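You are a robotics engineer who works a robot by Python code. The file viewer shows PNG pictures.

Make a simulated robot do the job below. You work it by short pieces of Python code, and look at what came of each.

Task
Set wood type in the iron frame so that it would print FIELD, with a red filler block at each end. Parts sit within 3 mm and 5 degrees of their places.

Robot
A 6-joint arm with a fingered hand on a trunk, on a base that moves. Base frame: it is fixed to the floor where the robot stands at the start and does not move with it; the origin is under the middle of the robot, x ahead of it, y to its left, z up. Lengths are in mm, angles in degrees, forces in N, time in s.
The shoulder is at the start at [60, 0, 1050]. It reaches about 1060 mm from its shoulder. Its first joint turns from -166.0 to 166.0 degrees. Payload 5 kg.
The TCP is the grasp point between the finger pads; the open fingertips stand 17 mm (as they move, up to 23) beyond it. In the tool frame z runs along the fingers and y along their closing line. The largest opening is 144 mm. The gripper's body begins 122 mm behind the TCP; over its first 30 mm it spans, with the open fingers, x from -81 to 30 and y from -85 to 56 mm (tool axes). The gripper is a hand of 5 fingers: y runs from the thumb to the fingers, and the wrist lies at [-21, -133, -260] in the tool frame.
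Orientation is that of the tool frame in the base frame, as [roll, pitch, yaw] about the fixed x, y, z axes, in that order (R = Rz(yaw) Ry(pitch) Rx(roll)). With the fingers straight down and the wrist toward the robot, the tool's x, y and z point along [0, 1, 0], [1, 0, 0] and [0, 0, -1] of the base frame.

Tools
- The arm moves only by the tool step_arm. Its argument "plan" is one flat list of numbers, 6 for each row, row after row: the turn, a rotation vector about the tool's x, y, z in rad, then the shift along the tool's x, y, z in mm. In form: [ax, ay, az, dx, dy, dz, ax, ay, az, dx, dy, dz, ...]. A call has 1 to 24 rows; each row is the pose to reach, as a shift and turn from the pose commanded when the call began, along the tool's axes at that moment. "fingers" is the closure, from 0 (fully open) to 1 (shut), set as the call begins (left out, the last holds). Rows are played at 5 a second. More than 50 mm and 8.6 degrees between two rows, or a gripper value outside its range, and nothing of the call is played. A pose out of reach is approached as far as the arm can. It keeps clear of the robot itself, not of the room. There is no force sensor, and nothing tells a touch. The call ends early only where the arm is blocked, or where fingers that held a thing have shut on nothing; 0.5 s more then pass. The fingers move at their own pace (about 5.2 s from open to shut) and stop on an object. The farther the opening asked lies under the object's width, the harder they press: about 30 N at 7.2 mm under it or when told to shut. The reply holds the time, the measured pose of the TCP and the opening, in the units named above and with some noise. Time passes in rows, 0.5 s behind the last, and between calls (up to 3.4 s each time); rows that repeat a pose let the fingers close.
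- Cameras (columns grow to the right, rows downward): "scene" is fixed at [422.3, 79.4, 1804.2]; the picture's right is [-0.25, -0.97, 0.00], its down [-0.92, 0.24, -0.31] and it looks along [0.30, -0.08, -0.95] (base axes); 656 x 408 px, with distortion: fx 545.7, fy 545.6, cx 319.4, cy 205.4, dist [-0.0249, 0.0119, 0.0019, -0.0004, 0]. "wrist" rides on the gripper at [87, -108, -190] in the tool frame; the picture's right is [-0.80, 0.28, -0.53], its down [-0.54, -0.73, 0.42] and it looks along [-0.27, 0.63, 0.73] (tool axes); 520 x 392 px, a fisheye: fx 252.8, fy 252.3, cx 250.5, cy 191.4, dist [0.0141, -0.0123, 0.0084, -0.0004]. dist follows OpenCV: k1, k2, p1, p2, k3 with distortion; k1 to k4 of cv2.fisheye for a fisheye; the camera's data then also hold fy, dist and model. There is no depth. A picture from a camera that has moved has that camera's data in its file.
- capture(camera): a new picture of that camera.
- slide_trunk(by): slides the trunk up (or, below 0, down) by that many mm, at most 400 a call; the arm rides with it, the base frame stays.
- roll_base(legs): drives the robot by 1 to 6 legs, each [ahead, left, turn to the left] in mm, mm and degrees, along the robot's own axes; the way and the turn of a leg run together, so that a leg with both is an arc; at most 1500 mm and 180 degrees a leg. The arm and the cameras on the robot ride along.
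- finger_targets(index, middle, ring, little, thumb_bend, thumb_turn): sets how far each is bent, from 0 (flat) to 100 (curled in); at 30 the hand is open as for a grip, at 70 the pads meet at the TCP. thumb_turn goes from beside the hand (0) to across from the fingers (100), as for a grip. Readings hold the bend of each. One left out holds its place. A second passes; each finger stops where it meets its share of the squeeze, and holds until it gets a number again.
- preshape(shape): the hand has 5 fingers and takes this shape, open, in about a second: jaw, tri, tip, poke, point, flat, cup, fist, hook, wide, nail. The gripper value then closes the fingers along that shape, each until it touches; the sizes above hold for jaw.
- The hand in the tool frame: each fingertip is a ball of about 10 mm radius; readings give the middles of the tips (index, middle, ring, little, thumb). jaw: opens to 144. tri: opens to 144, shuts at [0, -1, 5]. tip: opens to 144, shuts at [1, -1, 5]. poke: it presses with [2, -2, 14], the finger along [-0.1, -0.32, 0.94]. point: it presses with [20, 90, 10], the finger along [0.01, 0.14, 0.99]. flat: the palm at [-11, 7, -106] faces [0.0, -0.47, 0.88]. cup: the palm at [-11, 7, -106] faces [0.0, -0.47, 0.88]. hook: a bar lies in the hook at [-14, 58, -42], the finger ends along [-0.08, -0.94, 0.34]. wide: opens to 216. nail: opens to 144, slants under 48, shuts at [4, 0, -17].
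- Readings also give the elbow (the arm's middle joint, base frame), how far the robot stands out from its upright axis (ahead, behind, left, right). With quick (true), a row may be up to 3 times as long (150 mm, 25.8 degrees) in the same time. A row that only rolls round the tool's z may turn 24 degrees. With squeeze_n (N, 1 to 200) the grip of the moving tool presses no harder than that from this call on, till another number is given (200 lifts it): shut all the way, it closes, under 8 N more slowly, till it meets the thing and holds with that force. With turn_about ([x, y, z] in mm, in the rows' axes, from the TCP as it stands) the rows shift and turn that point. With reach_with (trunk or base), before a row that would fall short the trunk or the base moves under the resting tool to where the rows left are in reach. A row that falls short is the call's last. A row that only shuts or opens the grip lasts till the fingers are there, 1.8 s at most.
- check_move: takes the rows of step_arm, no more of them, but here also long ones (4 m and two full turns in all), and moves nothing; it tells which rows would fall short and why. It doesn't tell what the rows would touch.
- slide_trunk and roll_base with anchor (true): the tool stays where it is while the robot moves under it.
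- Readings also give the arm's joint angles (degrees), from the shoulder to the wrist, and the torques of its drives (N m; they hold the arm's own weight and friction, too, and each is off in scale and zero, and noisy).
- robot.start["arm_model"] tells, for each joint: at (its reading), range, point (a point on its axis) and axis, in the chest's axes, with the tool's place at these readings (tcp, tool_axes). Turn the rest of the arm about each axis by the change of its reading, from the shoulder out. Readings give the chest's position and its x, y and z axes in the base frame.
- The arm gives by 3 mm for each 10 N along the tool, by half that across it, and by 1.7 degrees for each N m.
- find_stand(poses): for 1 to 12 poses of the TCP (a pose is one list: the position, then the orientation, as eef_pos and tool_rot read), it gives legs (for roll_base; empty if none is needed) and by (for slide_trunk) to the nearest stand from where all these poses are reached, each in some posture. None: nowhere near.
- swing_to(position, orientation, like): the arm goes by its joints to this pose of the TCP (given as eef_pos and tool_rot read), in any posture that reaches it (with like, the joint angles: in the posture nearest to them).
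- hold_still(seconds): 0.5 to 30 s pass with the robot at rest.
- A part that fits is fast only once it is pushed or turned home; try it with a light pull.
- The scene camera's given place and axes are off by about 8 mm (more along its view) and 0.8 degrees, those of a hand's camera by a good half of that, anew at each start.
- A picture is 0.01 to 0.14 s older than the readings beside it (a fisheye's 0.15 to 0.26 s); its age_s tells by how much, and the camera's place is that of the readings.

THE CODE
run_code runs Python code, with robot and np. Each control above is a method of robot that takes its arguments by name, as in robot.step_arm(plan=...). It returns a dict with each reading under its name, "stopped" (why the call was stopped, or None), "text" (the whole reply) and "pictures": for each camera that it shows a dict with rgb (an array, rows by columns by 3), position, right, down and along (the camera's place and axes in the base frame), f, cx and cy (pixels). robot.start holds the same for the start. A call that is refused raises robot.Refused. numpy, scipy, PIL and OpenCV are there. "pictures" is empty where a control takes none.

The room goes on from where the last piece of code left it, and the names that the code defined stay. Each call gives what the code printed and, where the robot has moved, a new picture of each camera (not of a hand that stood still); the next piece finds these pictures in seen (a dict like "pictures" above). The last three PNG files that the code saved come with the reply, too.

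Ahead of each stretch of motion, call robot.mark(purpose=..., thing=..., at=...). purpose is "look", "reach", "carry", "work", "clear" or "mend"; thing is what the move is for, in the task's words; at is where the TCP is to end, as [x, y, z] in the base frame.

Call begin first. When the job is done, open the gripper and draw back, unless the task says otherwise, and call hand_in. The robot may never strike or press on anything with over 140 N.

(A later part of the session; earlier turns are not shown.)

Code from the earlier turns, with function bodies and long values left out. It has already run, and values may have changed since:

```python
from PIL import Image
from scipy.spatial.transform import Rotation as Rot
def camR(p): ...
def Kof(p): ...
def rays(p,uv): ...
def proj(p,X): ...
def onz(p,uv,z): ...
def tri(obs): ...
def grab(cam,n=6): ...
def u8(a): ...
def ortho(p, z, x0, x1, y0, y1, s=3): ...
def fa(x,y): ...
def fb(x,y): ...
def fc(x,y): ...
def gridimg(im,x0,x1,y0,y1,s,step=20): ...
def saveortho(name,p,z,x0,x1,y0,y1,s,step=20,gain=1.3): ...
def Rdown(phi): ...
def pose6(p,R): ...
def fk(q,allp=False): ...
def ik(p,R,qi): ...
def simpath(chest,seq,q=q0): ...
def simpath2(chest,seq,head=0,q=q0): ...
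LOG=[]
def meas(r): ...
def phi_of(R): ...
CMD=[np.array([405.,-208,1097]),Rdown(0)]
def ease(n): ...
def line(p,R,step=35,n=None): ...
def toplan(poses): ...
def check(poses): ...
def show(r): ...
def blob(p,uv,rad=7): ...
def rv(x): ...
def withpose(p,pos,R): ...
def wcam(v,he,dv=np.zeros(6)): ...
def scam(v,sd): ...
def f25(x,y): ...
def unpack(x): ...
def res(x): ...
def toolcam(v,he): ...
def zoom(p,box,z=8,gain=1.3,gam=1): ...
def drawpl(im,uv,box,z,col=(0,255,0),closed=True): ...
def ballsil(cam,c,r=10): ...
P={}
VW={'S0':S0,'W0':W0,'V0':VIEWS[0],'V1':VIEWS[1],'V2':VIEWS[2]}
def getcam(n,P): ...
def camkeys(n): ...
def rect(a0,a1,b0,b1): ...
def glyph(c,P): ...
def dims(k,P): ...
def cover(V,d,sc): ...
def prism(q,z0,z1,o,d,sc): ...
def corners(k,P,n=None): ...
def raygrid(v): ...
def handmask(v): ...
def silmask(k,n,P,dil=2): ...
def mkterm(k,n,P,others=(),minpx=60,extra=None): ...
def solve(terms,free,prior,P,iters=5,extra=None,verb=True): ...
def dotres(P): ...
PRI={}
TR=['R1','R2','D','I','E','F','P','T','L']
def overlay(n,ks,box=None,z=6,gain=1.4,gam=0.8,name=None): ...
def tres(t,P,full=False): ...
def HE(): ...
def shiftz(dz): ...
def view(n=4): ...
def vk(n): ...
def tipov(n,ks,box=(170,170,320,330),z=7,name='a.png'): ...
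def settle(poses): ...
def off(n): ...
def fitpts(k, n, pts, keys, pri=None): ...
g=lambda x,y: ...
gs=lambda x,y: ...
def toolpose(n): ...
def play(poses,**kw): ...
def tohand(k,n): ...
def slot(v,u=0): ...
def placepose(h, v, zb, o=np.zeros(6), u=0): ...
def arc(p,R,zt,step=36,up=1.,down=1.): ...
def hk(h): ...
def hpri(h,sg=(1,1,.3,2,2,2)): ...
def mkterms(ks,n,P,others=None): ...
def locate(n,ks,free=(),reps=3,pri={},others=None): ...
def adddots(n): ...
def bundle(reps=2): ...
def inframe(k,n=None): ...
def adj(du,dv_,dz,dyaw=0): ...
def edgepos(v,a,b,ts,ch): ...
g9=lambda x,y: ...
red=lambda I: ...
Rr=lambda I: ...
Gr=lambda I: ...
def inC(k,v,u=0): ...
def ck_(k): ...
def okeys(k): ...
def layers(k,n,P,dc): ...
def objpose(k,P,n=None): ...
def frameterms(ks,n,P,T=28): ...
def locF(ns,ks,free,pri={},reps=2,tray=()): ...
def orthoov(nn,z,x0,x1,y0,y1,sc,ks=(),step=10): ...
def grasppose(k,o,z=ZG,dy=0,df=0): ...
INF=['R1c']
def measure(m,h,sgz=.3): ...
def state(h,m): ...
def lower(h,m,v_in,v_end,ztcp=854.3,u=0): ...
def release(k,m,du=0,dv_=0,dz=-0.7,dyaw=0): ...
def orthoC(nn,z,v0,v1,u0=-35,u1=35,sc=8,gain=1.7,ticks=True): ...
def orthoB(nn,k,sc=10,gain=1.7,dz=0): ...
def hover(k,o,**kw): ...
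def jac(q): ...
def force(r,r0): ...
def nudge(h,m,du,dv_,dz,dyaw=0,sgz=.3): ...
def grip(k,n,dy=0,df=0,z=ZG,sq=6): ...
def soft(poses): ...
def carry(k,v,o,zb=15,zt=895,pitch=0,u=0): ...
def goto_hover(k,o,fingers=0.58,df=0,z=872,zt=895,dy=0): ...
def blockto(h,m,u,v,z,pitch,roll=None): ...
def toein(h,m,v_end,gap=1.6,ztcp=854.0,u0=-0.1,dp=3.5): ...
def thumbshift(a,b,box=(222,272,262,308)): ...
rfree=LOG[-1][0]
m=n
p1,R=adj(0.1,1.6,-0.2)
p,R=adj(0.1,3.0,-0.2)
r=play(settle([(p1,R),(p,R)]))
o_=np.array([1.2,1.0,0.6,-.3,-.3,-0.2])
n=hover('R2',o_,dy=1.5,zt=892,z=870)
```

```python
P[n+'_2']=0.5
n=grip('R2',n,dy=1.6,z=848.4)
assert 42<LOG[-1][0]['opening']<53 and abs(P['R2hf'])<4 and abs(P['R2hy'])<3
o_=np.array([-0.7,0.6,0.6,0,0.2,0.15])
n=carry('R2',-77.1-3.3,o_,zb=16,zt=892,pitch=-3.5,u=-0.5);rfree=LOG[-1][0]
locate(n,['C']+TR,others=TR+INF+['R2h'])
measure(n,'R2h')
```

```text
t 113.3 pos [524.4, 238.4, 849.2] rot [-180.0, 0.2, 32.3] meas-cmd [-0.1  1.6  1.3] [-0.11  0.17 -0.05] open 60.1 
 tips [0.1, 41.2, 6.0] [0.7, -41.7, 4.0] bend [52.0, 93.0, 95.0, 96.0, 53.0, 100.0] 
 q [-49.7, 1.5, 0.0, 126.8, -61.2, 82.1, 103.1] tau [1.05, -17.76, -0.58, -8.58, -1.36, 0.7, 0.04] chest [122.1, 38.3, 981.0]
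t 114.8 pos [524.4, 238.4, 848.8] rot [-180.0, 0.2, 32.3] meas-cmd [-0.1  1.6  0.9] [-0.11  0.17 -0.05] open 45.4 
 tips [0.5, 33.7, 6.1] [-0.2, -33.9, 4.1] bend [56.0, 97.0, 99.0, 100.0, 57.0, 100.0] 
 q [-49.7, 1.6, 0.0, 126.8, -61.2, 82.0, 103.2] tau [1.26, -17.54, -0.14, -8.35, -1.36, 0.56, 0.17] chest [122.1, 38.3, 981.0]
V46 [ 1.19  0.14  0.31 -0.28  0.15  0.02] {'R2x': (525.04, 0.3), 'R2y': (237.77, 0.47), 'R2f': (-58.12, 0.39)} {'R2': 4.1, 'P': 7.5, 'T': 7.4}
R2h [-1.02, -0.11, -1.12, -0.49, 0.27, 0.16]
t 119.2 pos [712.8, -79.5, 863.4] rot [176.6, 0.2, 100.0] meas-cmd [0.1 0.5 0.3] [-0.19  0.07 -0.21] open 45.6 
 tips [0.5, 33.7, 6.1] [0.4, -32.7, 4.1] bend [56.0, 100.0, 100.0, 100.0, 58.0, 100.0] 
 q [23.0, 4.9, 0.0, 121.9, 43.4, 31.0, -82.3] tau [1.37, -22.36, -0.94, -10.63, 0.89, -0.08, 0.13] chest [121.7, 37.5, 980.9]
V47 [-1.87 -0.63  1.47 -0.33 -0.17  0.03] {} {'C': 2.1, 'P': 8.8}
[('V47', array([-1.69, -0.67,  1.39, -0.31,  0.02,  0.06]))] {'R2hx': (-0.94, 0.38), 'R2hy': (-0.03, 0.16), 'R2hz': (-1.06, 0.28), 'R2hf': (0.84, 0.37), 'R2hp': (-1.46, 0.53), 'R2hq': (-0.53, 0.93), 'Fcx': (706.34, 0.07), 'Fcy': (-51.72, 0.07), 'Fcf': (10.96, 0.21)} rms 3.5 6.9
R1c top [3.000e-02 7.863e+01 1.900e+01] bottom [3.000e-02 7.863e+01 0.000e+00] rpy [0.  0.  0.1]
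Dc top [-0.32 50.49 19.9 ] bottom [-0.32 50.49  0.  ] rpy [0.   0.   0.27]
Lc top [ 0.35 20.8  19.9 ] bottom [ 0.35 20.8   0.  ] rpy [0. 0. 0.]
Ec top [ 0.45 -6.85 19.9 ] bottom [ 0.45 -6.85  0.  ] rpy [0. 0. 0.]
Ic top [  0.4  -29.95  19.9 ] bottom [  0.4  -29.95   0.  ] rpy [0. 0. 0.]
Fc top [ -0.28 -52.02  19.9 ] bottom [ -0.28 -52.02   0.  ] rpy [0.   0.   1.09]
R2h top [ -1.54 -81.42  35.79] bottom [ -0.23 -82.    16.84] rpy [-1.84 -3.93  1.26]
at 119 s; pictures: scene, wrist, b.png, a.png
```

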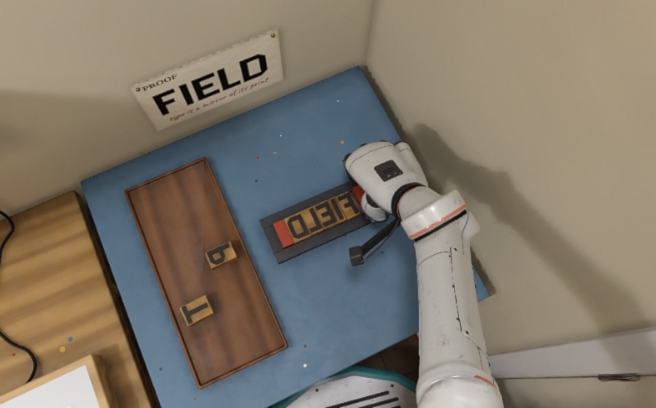

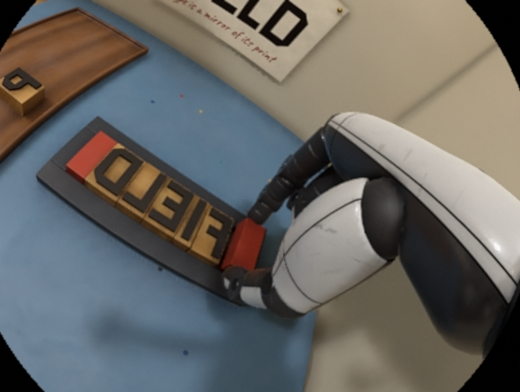

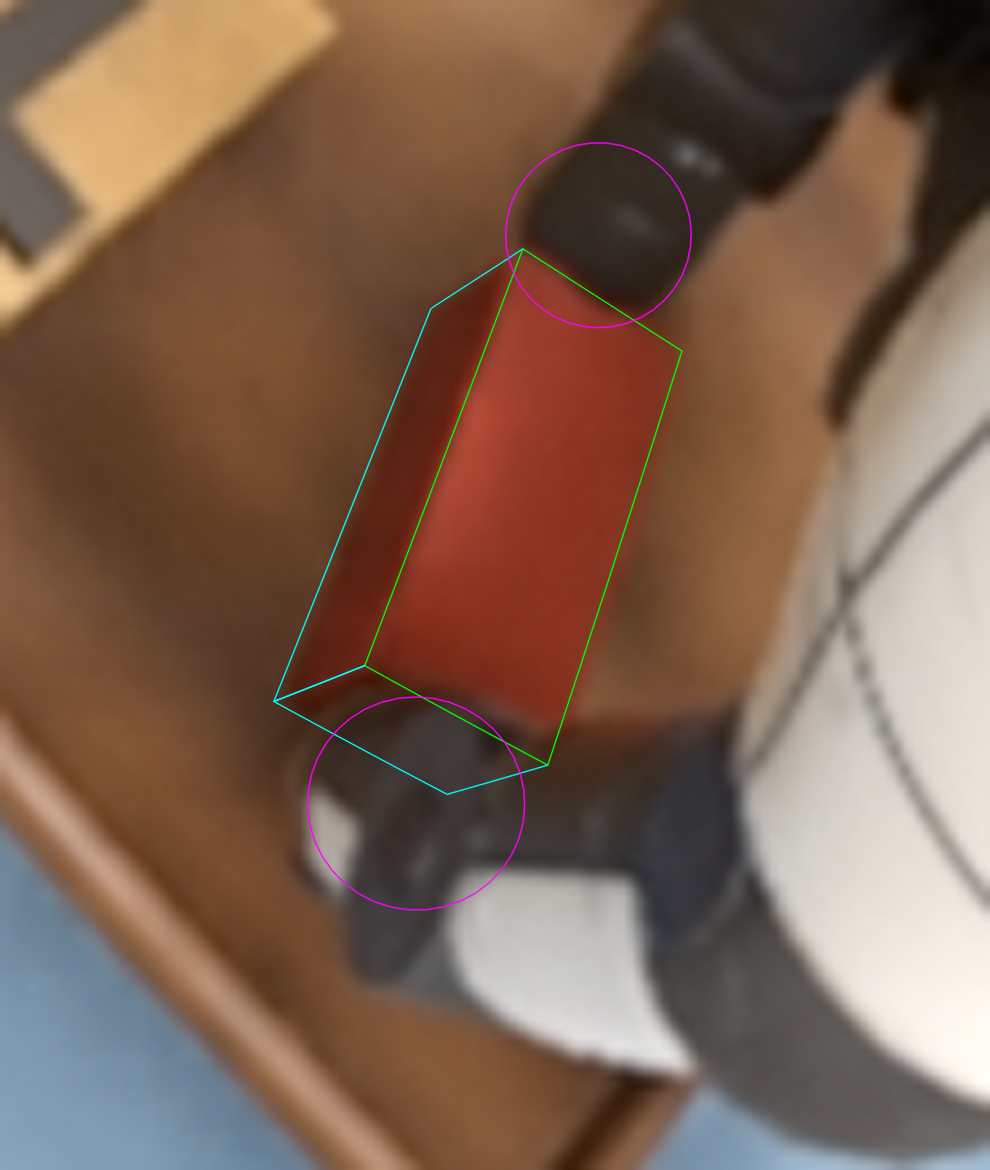

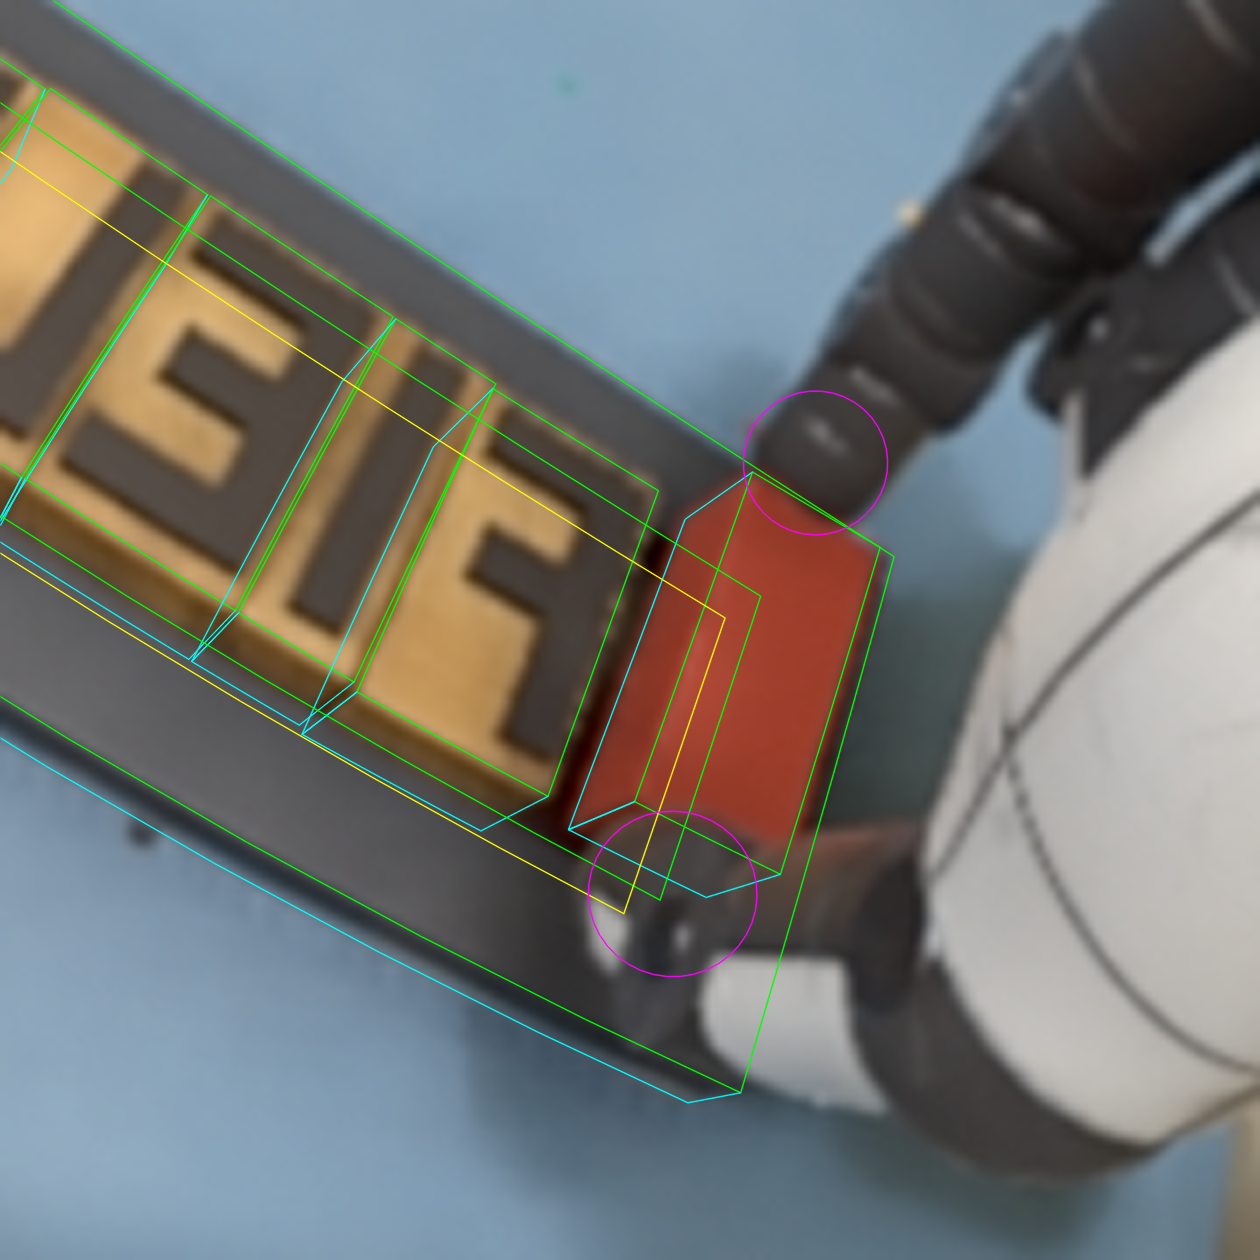

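```python
m=n
r=play(soft([blockto('R2h',m,0.4,-79.3,15.0,-3.9,-0.8),blockto('R2h',m,0.9,-76.9,13.4,-3.9,0.0)])[:-2]+[blockto('R2h',m,0.9,-76.9,13.4,-3.9,0.0)]);show(r);n=view(8);print('force',force(r,rfree))
for i,q in enumerate(vk(n)): P[q]=off(m)[i];PRI[q]=(P[q],PRI[q][1]*2)
locate(n,['C']+TR,others=TR+INF+['R2h'])
measure(n,'R2h')
```

```text
t 120.3 pos [712.9, -76.1, 859.3] rot [176.6, -1.6, 98.8] meas-cmd [-0.1 -0.7 -0.4] [-0.22  0.01 -0.27] open 45.6 
 tips [0.5, 33.7, 6.1] [0.4, -32.7, 4.1] bend [56.0, 100.0, 100.0, 100.0, 58.0, 100.0] 
 q [22.9, 5.5, 0.0, 121.9, 44.3, 31.3, -81.4] tau [1.07, -22.29, -0.46, -10.2, 0.97, -0.16, 0.11] chest [121.7, 37.4, 980.9]
force [-0.8 -0.2  1. ]
V48 [-1.08 -0.33  1.5  -0.31 -0.04 -0.16] {} {'C': 2.7, 'P': 9.3}
[('V48', array([-0.71, -0.39,  1.12, -0.2 ,  0.15, -0.07]))] {'R2hx': (-1.36, 0.56), 'R2hy': (-0.18, 0.15), 'R2hz': (-1.04, 0.29), 'R2hf': (0.4, 0.7), 'R2hp': (-3.0, 0.77), 'R2hq': (0.33, 1.47), 'Fcx': (706.45, 0.07), 'Fcy': (-51.42, 0.08), 'Fcf': (10.31, 0.23)} rms 3.8 7.7
R1c top [3.000e-02 7.863e+01 1.900e+01] bottom [3.000e-02 7.863e+01 0.000e+00] rpy [0.  0.  0.1]
Dc top [-0.32 50.49 19.9 ] bottom [-0.32 50.49  0.  ] rpy [0.   0.   0.27]
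Lc top [ 0.35 20.8  19.9 ] bottom [ 0.35 20.8   0.  ] rpy [0. 0. 0.]
Ec top [ 0.45 -6.85 19.9 ] bottom [ 0.45 -6.85  0.  ] rpy [0. 0. 0.]
Ic top [  0.4  -29.95  19.9 ] bottom [  0.4  -29.95   0.  ] rpy [0. 0. 0.]
Fc top [ -0.12 -51.75  19.9 ] bottom [ -0.12 -51.75   0.  ] rpy [0.   0.   0.44]
R2h top [  0.19 -76.91  32.1 ] bottom [  1.16 -77.38  13.13] rpy [-1.37 -2.92 -0.57]
at 120 s; pictures: scene, wrist, a.png
```

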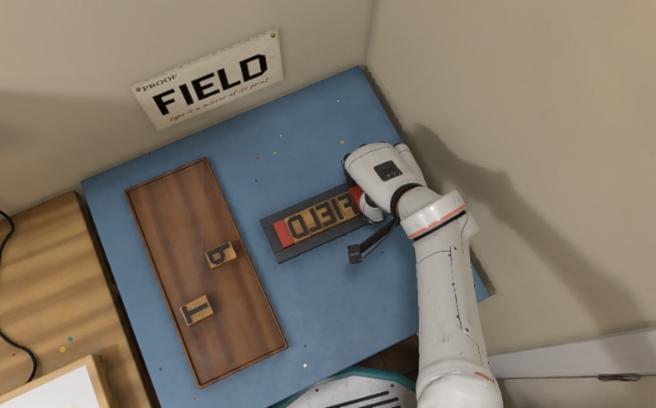

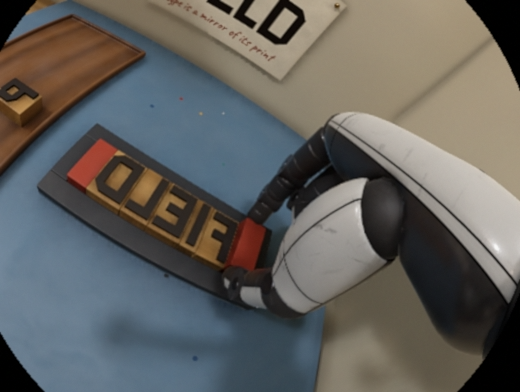

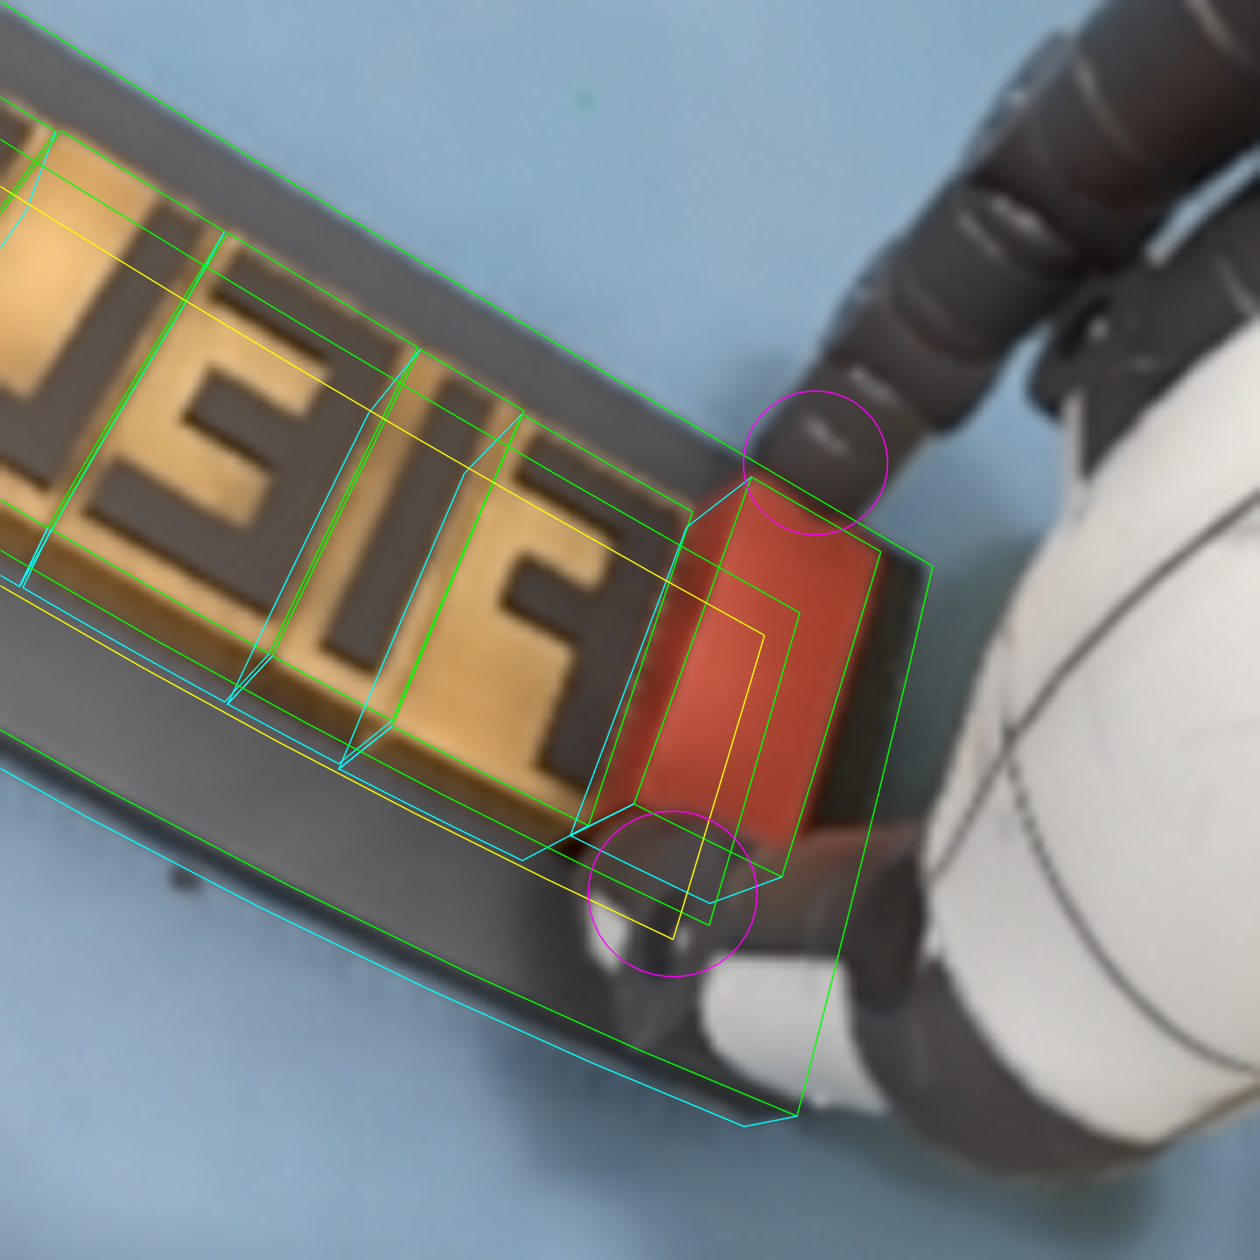

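```python
P.update(R2hx=-1.1,R2hy=-0.1,R2hz=-1.06,R2hf=0.65,R2hp=-1.5,R2hq=-0.45);inframe('R2h',n)
m=n;v=state('R2h',m)[0][1]+0.25;zb=854.0+P['R2hz']-P['HR']-P['Cb'];print(v,zb)
way=[(.95,v,11.6,-3.8),(.95,v,10.3,-3.8),(-.2,v,9.7,-3.8),(-.5,v,8.9,-3.8),(-.3,v,7.5,-3.8),(-.1,v+.2,6.8,-2.4),(0,v+.3,zb,-1.0),(0,v+.3,zb-.1,-0.9)]
r=play([blockto('R2h',m,*w) for w in way]);show(r);n=view(8);print('force',force(r,rfree),force(r,LOG[-2][0]))
for i,q in enumerate(vk(n)): P[q]=off(m)[i];PRI[q]=(P[q],PRI[q][1]*2)
locate(n,['C']+TR,others=TR+INF+['R2h'])
measure(n,'R2h')
Image.fromarray(np.hstack([zoom(VW[x],(205,195,285,305),7,2.2,0.7) for x in(m,n)])).save('b.png')
```

```text
R2h top [  0.46 -76.83  32.09] bottom [  1.69 -76.81  13.13] rpy [ 0.11 -3.71 -0.33]
-76.57003529372433 6.340000000000032
t 122.0 pos [713.1, -72.7, 851.6] rot [179.3, -1.9, 99.5] meas-cmd [ 0.9  2.3 -1.2] [ 0.12 -0.05  0.19] open 45.6 
 tips [0.5, 33.7, 6.1] [0.4, -32.7, 4.1] bend [56.0, 100.0, 100.0, 100.0, 58.0, 100.0] 
 q [22.3, 7.1, 0.0, 120.0, 38.2, 32.7, -76.3] tau [0.14, -22.8, -0.48, -10.09, 0.95, 0.35, 0.33] chest [121.8, 37.3, 980.9]
force [ 0.9 -2.1 -0.8] [ 1.7 -1.8 -1.9]
V49 [-1.4  -0.13  2.03 -0.12 -1.01  0.17] {} {'C': 2.5, 'P': 9.1}
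[('V49', array([-1.05, -0.11,  1.28,  0.11, -0.97,  0.25]))] {'R2hx': (-1.2, 0.59), 'R2hy': (-0.35, 0.15), 'R2hz': (-1.02, 0.29), 'R2hf': (0.6, 0.75), 'R2hp': (-2.75, 0.79), 'R2hq': (0.04, 1.58), 'Fcx': (706.56, 0.07), 'Fcy': (-51.24, 0.08), 'Fcf': (9.91, 0.25)} rms 3.8 8.1
R1c top [3.000e-02 7.863e+01 1.900e+01] bottom [3.000e-02 7.863e+01 0.000e+00] rpy [0.  0.  0.1]
Dc top [-0.32 50.49 19.9 ] bottom [-0.32 50.49  0.  ] rpy [0.   0.   0.27]
Lc top [ 0.35 20.8  19.9 ] bottom [ 0.35 20.8   0.  ] rpy [0. 0. 0.]
Ec top [ 0.45 -6.85 19.9 ] bottom [ 0.45 -6.85  0.  ] rpy [0. 0. 0.]
Ic top [  0.4  -29.95  19.9 ] bottom [  0.4  -29.95   0.  ] rpy [0. 0. 0.]
Fc top [ 2.000e-02 -5.159e+01  1.990e+01] bottom [ 2.000e-02 -5.159e+01  0.000e+00] rpy [0.   0.   0.05]
R2h top [ -0.73 -76.23  25.37] bottom [ -0.21 -76.57   6.38] rpy [-1.02 -1.55  0.27]
at 122 s; pictures: scene, wrist, a.png, b.png
```

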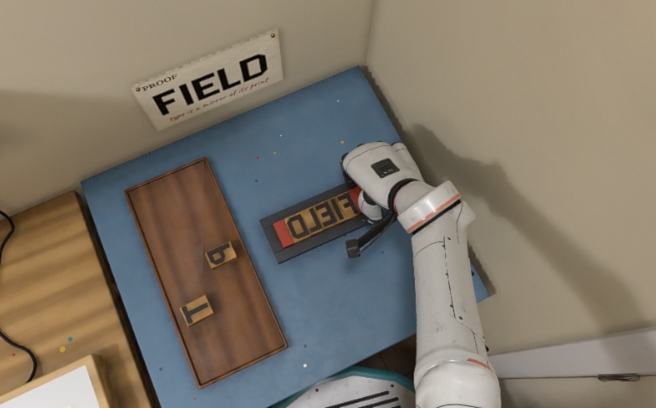

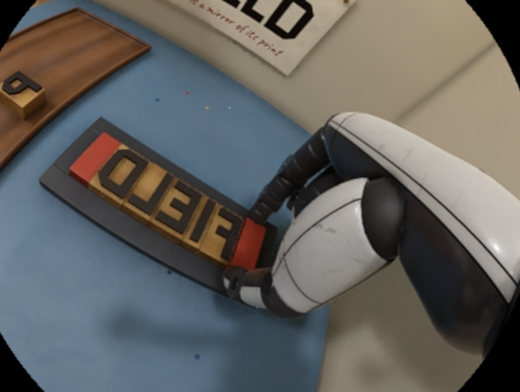

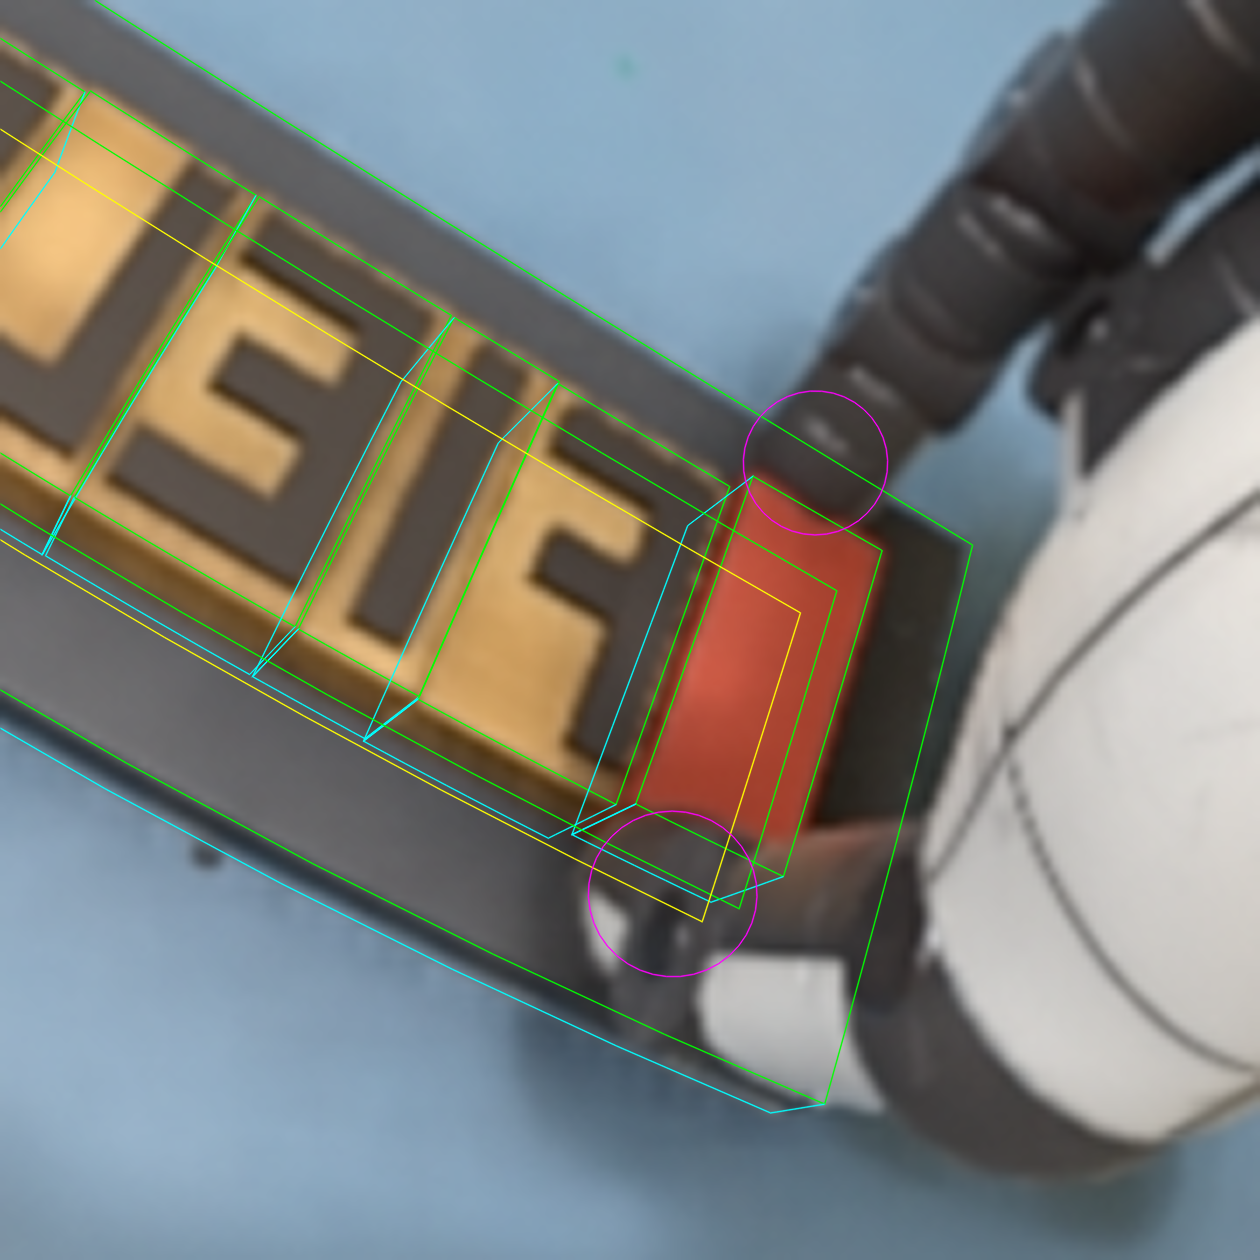

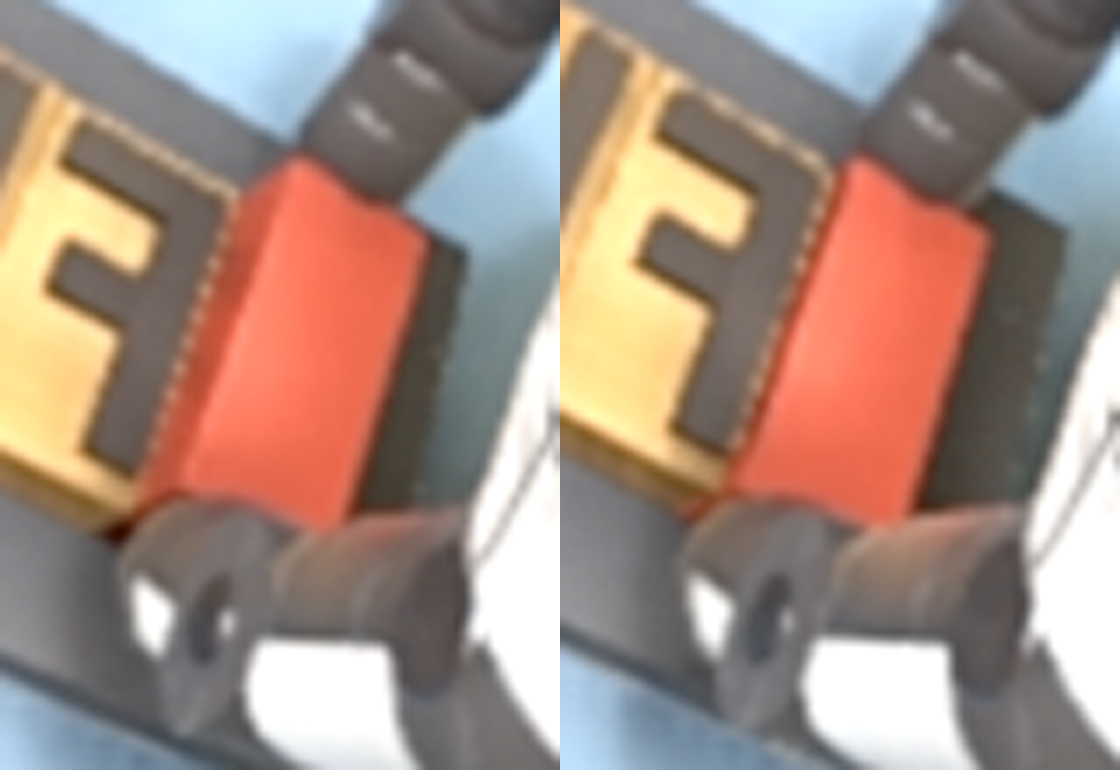

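```python
m=n;robot.mark(purpose='clear',thing='red filler block',at=list(CMD[0]+[0,0,40]))
p,R=adj(0.2,-0.8,-0.7)
r=play(settle([(p,R)]),fingers=0.5);show(r);n=view(8)
for i,q in enumerate(vk(n)): P[q]=off(m)[i];PRI[q]=(P[q],PRI[q][1]*2)
inC('R2',-76.9);INF.append('R2c')
locate(n,['C']+TR,others=TR+INF)
locF([n],INF,ck_('R2c'),reps=3);tipov(n,INF+['C'],box=(110,130,320,330),z=6)
Image.fromarray(orthoC(n,P['Cb']+19.5,-100,100,sc=7)).save('b.png')
```

```text
t 123.9 pos [714.2, -74.1, 851.4] rot [179.2, -1.9, 99.5] meas-cmd [ 1.7  1.7 -0.7] [ 0.13 -0.15  0.18] open 71.1 
 tips [-0.2, 46.5, 6.5] [-0.7, -47.1, 3.6] bend [50.0, 93.0, 95.0, 96.0, 50.0, 100.0] 
 q [22.4, 7.3, 0.0, 119.9, 38.6, 32.6, -76.7] tau [1.08, -22.78, -0.72, -10.78, 0.91, -0.38, 0.05] chest [121.7, 37.5, 980.9]
V50 [-0.49  0.12  0.31  0.   -0.49  0.17] {} {'C': 2.1, 'P': 8.9}
[('V50', array([-0.27, -0.04,  0.32,  0.02, -0.15,  0.23]))] {'R2cx': (710.88, 0.08), 'R2cy': (-76.04, 0.08), 'R2cf': (10.75, 0.19)} rms 3.7 8.3
R1c top [3.000e-02 7.863e+01 1.900e+01] bottom [3.000e-02 7.863e+01 0.000e+00] rpy [0.  0.  0.1]
Dc top [-0.32 50.49 19.9 ] bottom [-0.32 50.49  0.  ] rpy [0.   0.   0.27]
Lc top [ 0.35 20.8  19.9 ] bottom [ 0.35 20.8   0.  ] rpy [0. 0. 0.]
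Ec top [ 0.45 -6.85 19.9 ] bottom [ 0.45 -6.85  0.  ] rpy [0. 0. 0.]
Ic top [  0.4  -29.95  19.9 ] bottom [  0.4  -29.95   0.  ] rpy [0. 0. 0.]
Fc top [ 2.000e-02 -5.159e+01  1.990e+01] bottom [ 2.000e-02 -5.159e+01  0.000e+00] rpy [0.   0.   0.05]
R2c top [ 3.000e-02 -7.676e+01  1.900e+01] bottom [ 3.000e-02 -7.676e+01  0.000e+00] rpy [0.   0.   0.88]
at 124 s; pictures: scene, wrist, a.png, b.png
```

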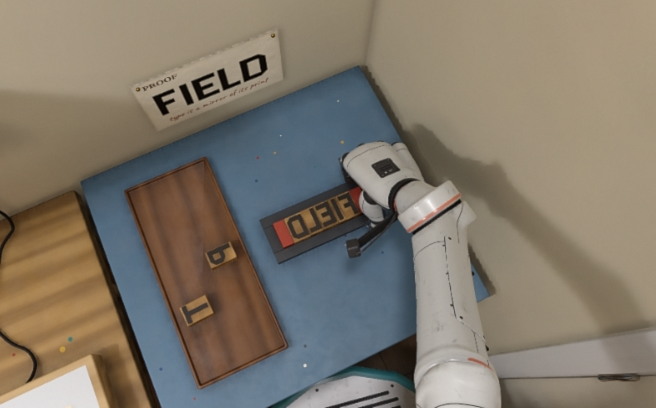

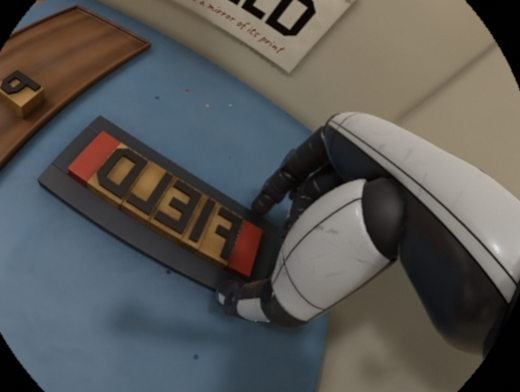

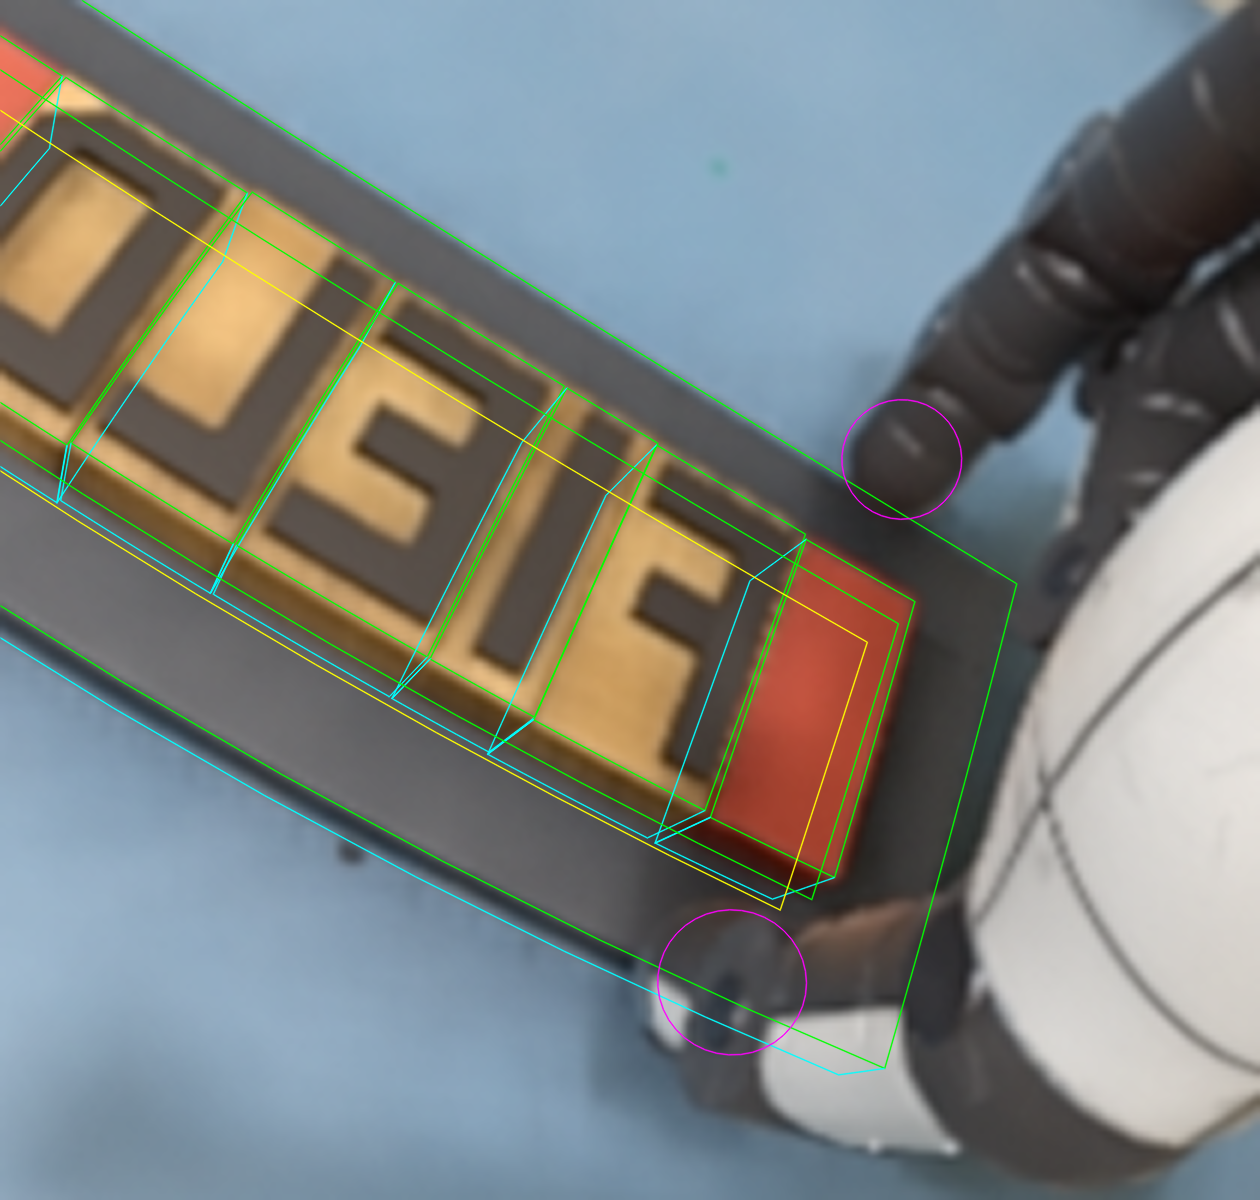

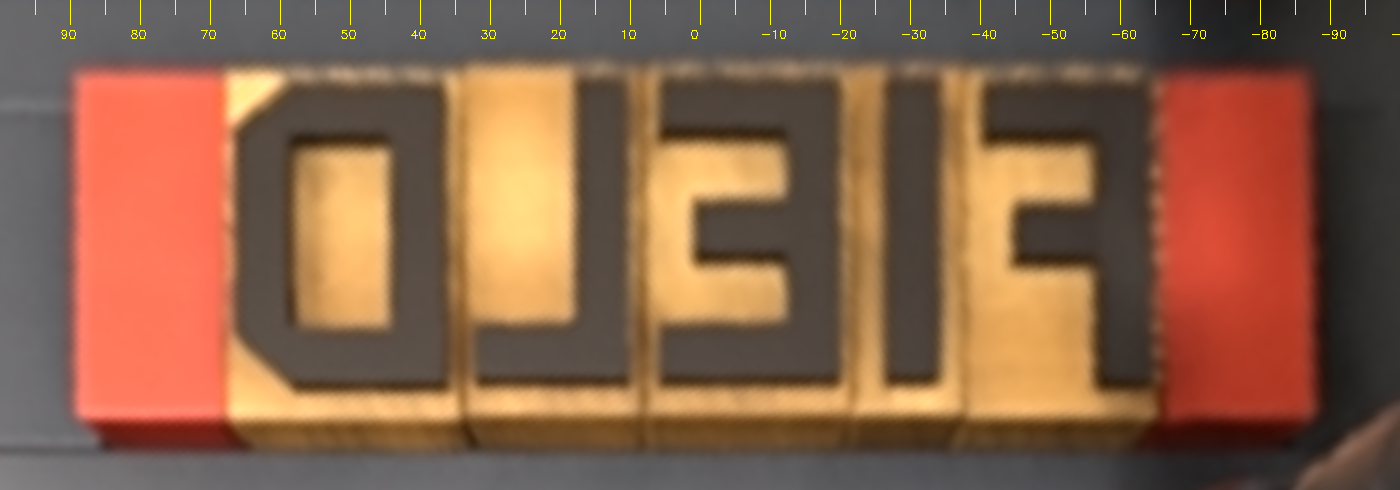

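```python
robot.mark(purpose='clear',thing='iron frame',at=[570,-80,965])
p0=CMD[0].copy();R=Rdown(10);t_=np.array([570,-80,965.]);c_=p0+[0,0,100]
rows=[((1-a)**2*p0+2*a*(1-a)*c_+a*a*t_,CMD[1]@Rot.from_rotvec(Rot.from_matrix(CMD[1].T@R).as_rotvec()*a).as_matrix()) for a in ease(13)]
r=play(settle(rows),fingers=0.0);show(r);n=view(8)
VW['S12']=grab('scene',10)
locate(n,['C']+TR,others=TR+INF)
Q=dict(P)
for k in INF:P[k+'z']=0.
locF([n,'S12','V50'],INF,sum([ck_(x)+[x+'z'] for x in INF],[]),reps=2)
locate('S12',['P','T'],ck_('P')+ck_('T'))
Image.fromarray(orthoC('S12',P['Cb']+19.7,-115,115,-50,50,sc=6,gain=1.6)).save('a.png')
uv=proj(getcam(n,P),corners('C',P));b_=np.r_[uv.min(0)-10,uv.max(0)+10].astype(int)
Image.fromarray(zoom(VW[n],b_,8,1.7,0.85)).save('b.png')
```

```text
t 127.1 pos [570.0, -77.3, 963.8] rot [180.0, -0.1, 100.1] meas-cmd [ 0.   2.7 -1.2] [0.1  0.02 0.1 ] open 139.1 
 tips [-0.2, 79.8, 3.6] [-0.1, -82.8, 2.9] bend [31.0, 93.0, 95.0, 96.0, 27.0, 97.0] 
 q [31.8, -21.6, 0.0, 131.0, 19.3, 54.3, -74.5] tau [1.02, -11.21, -0.61, -11.64, 1.14, -0.58, 0.15] chest [120.8, 37.3, 980.7]
V51 [-0.88  0.75  0.63  0.08 -0.26  0.33] {} {'C': 3.0, 'P': 7.8, 'T': 10.3}
[('V51', array([-0.73,  1.1 ,  0.68,  0.05, -0.2 ,  0.25])), ('V50', array([-0.32,  0.14,  0.09,  0.03, -0.35,  0.2 ]))] {'R1cx': (684.08, 0.1), 'R1cy': (76.94, 0.11), 'R1cf': (9.91, 0.14), 'R1cz': (0.2, 0.21), 'Dcx': (688.53, 0.1), 'Dcy': (49.38, 0.06), 'Dcf': (9.9, 0.19), 'Dcz': (0.14, 0.19), 'Lcx': (694.14, 0.15), 'Lcy': (20.18, 0.08), 'Lcf': (10.06, 0.17), 'Lcz': (0.56, 0.26), 'Ecx': (698.81, 0.12), 'Ecy': (-7.04, 0.07), 'Ecf': (9.91, 0.15), 'Ecz': (0.65, 0.21), 'Icx': (702.9, 0.24), 'Icy': (-29.57, 0.09), 'Icf': (9.86, 0.2), 'Icz': (0.37, 0.46), 'Fcx': (706.08, 0.16), 'Fcy': (-50.95, 0.09), 'Fcf': (9.9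, 0.18), 'Fcz': (0.42, 0.28), 'R2cx': (710.89, 0.2), 'R2cy': (-75.85, 0.13), 'R2cf': (10.57, 0.17), 'R2cz': (-0.24, 0.33)} rms 4.2 31.2
R1c top [-0.16 78.55 19.2 ] bottom [-0.16 78.55  0.2 ] rpy [0.   0.   0.04]
Dc top [-0.5  50.64 20.04] bottom [-0.5  50.64  0.14] rpy [0.   0.   0.04]
Lc top [ 0.03 20.9  20.46] bottom [ 0.03 20.9   0.56] rpy [0.   0.   0.19]
Ec top [-0.04 -6.72 20.55] bottom [-0.04 -6.72  0.65] rpy [0.   0.   0.04]
Ic top [  0.13 -29.61  20.27] bottom [  0.13 -29.61   0.37] rpy [ 0.    0.   -0.01]
Fc top [ -0.41 -51.22  20.32] bottom [ -0.41 -51.22   0.42] rpy [0.   0.   0.03]
R2c top [ 6.000e-02 -7.658e+01  1.876e+01] bottom [ 6.000e-02 -7.658e+01 -2.400e-01] rpy [0.  0.  0.7]
S12  {'Px': (673.57, 0.12), 'Py': (196.01, 0.1), 'Pf': (100.87, 0.34), 'Tx': (587.2, 0.08), 'Ty': (257.01, 0.09), 'Tf': (103.01, 0.24)} {'P': 5.0, 'T': 5.0}
at 127 s; pictures: scene, wrist, a.png, b.png
```

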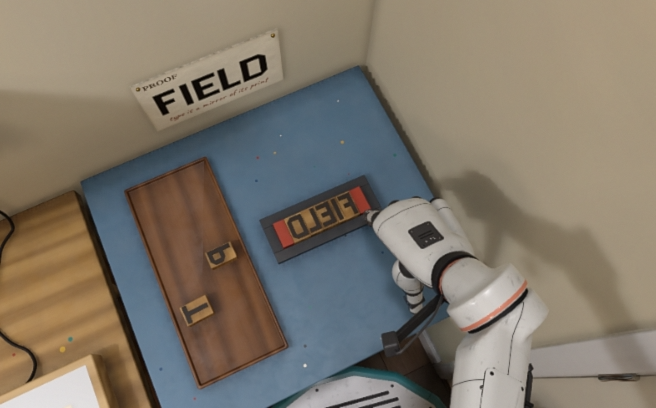

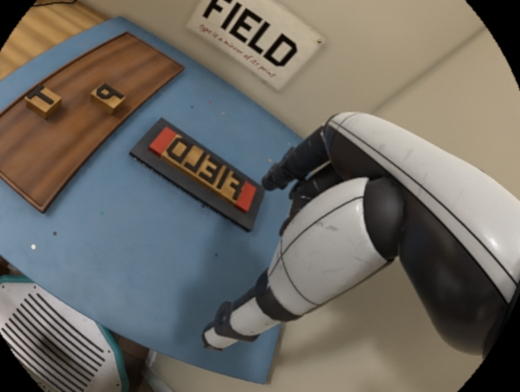

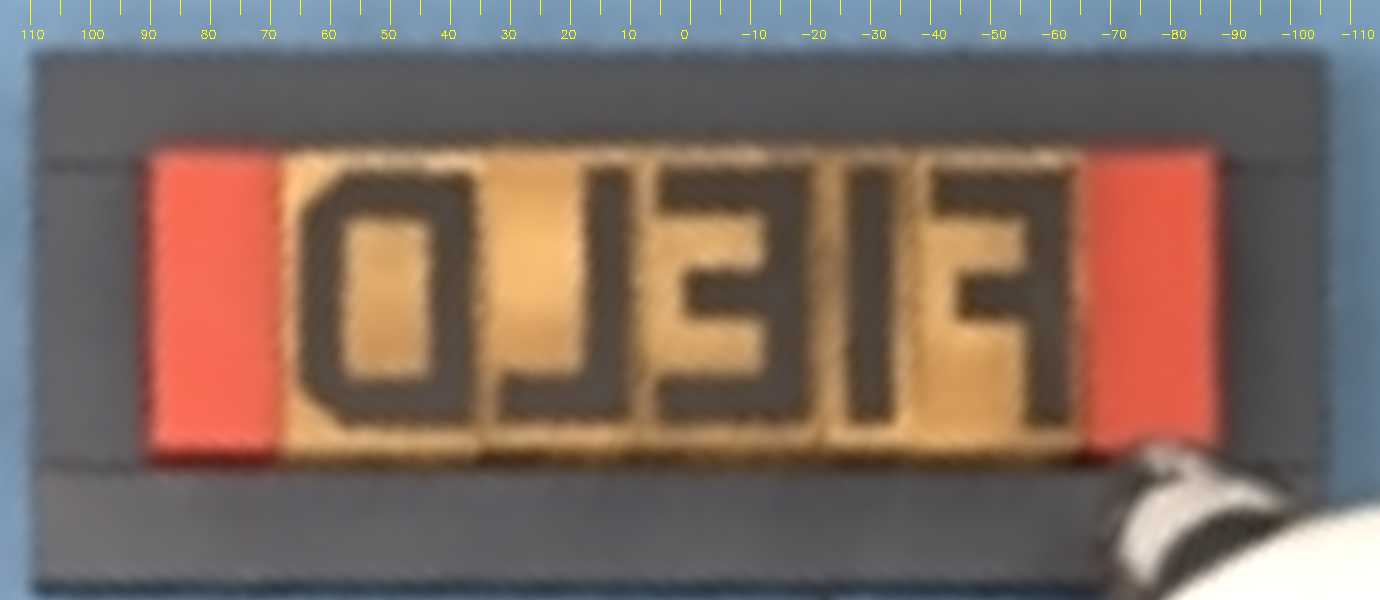

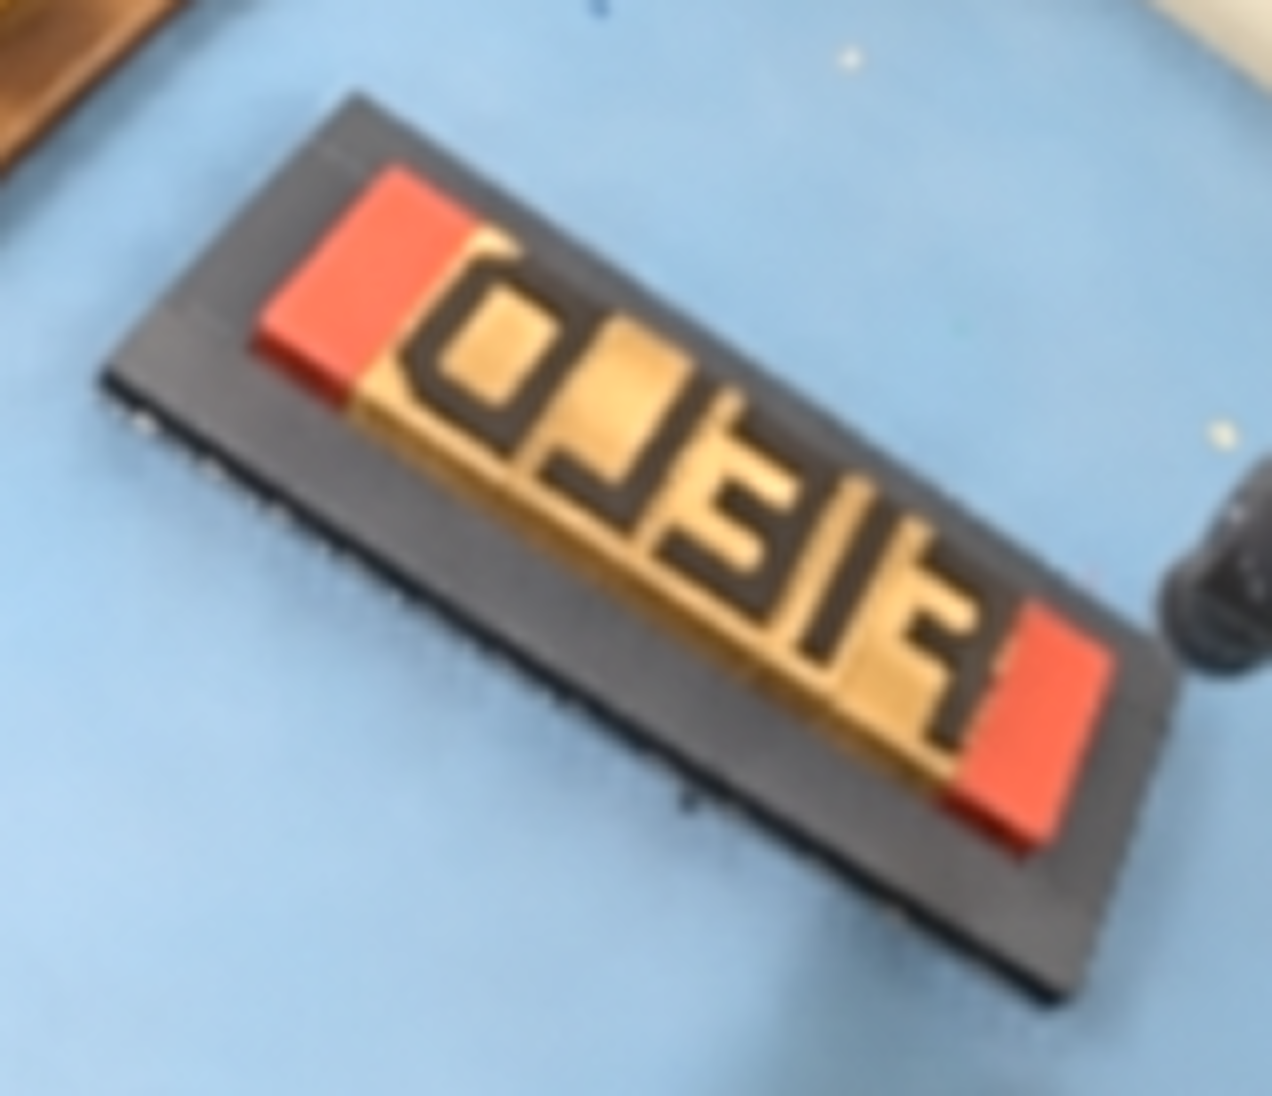

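Request:
hand_in()

```text
Handed in.
```

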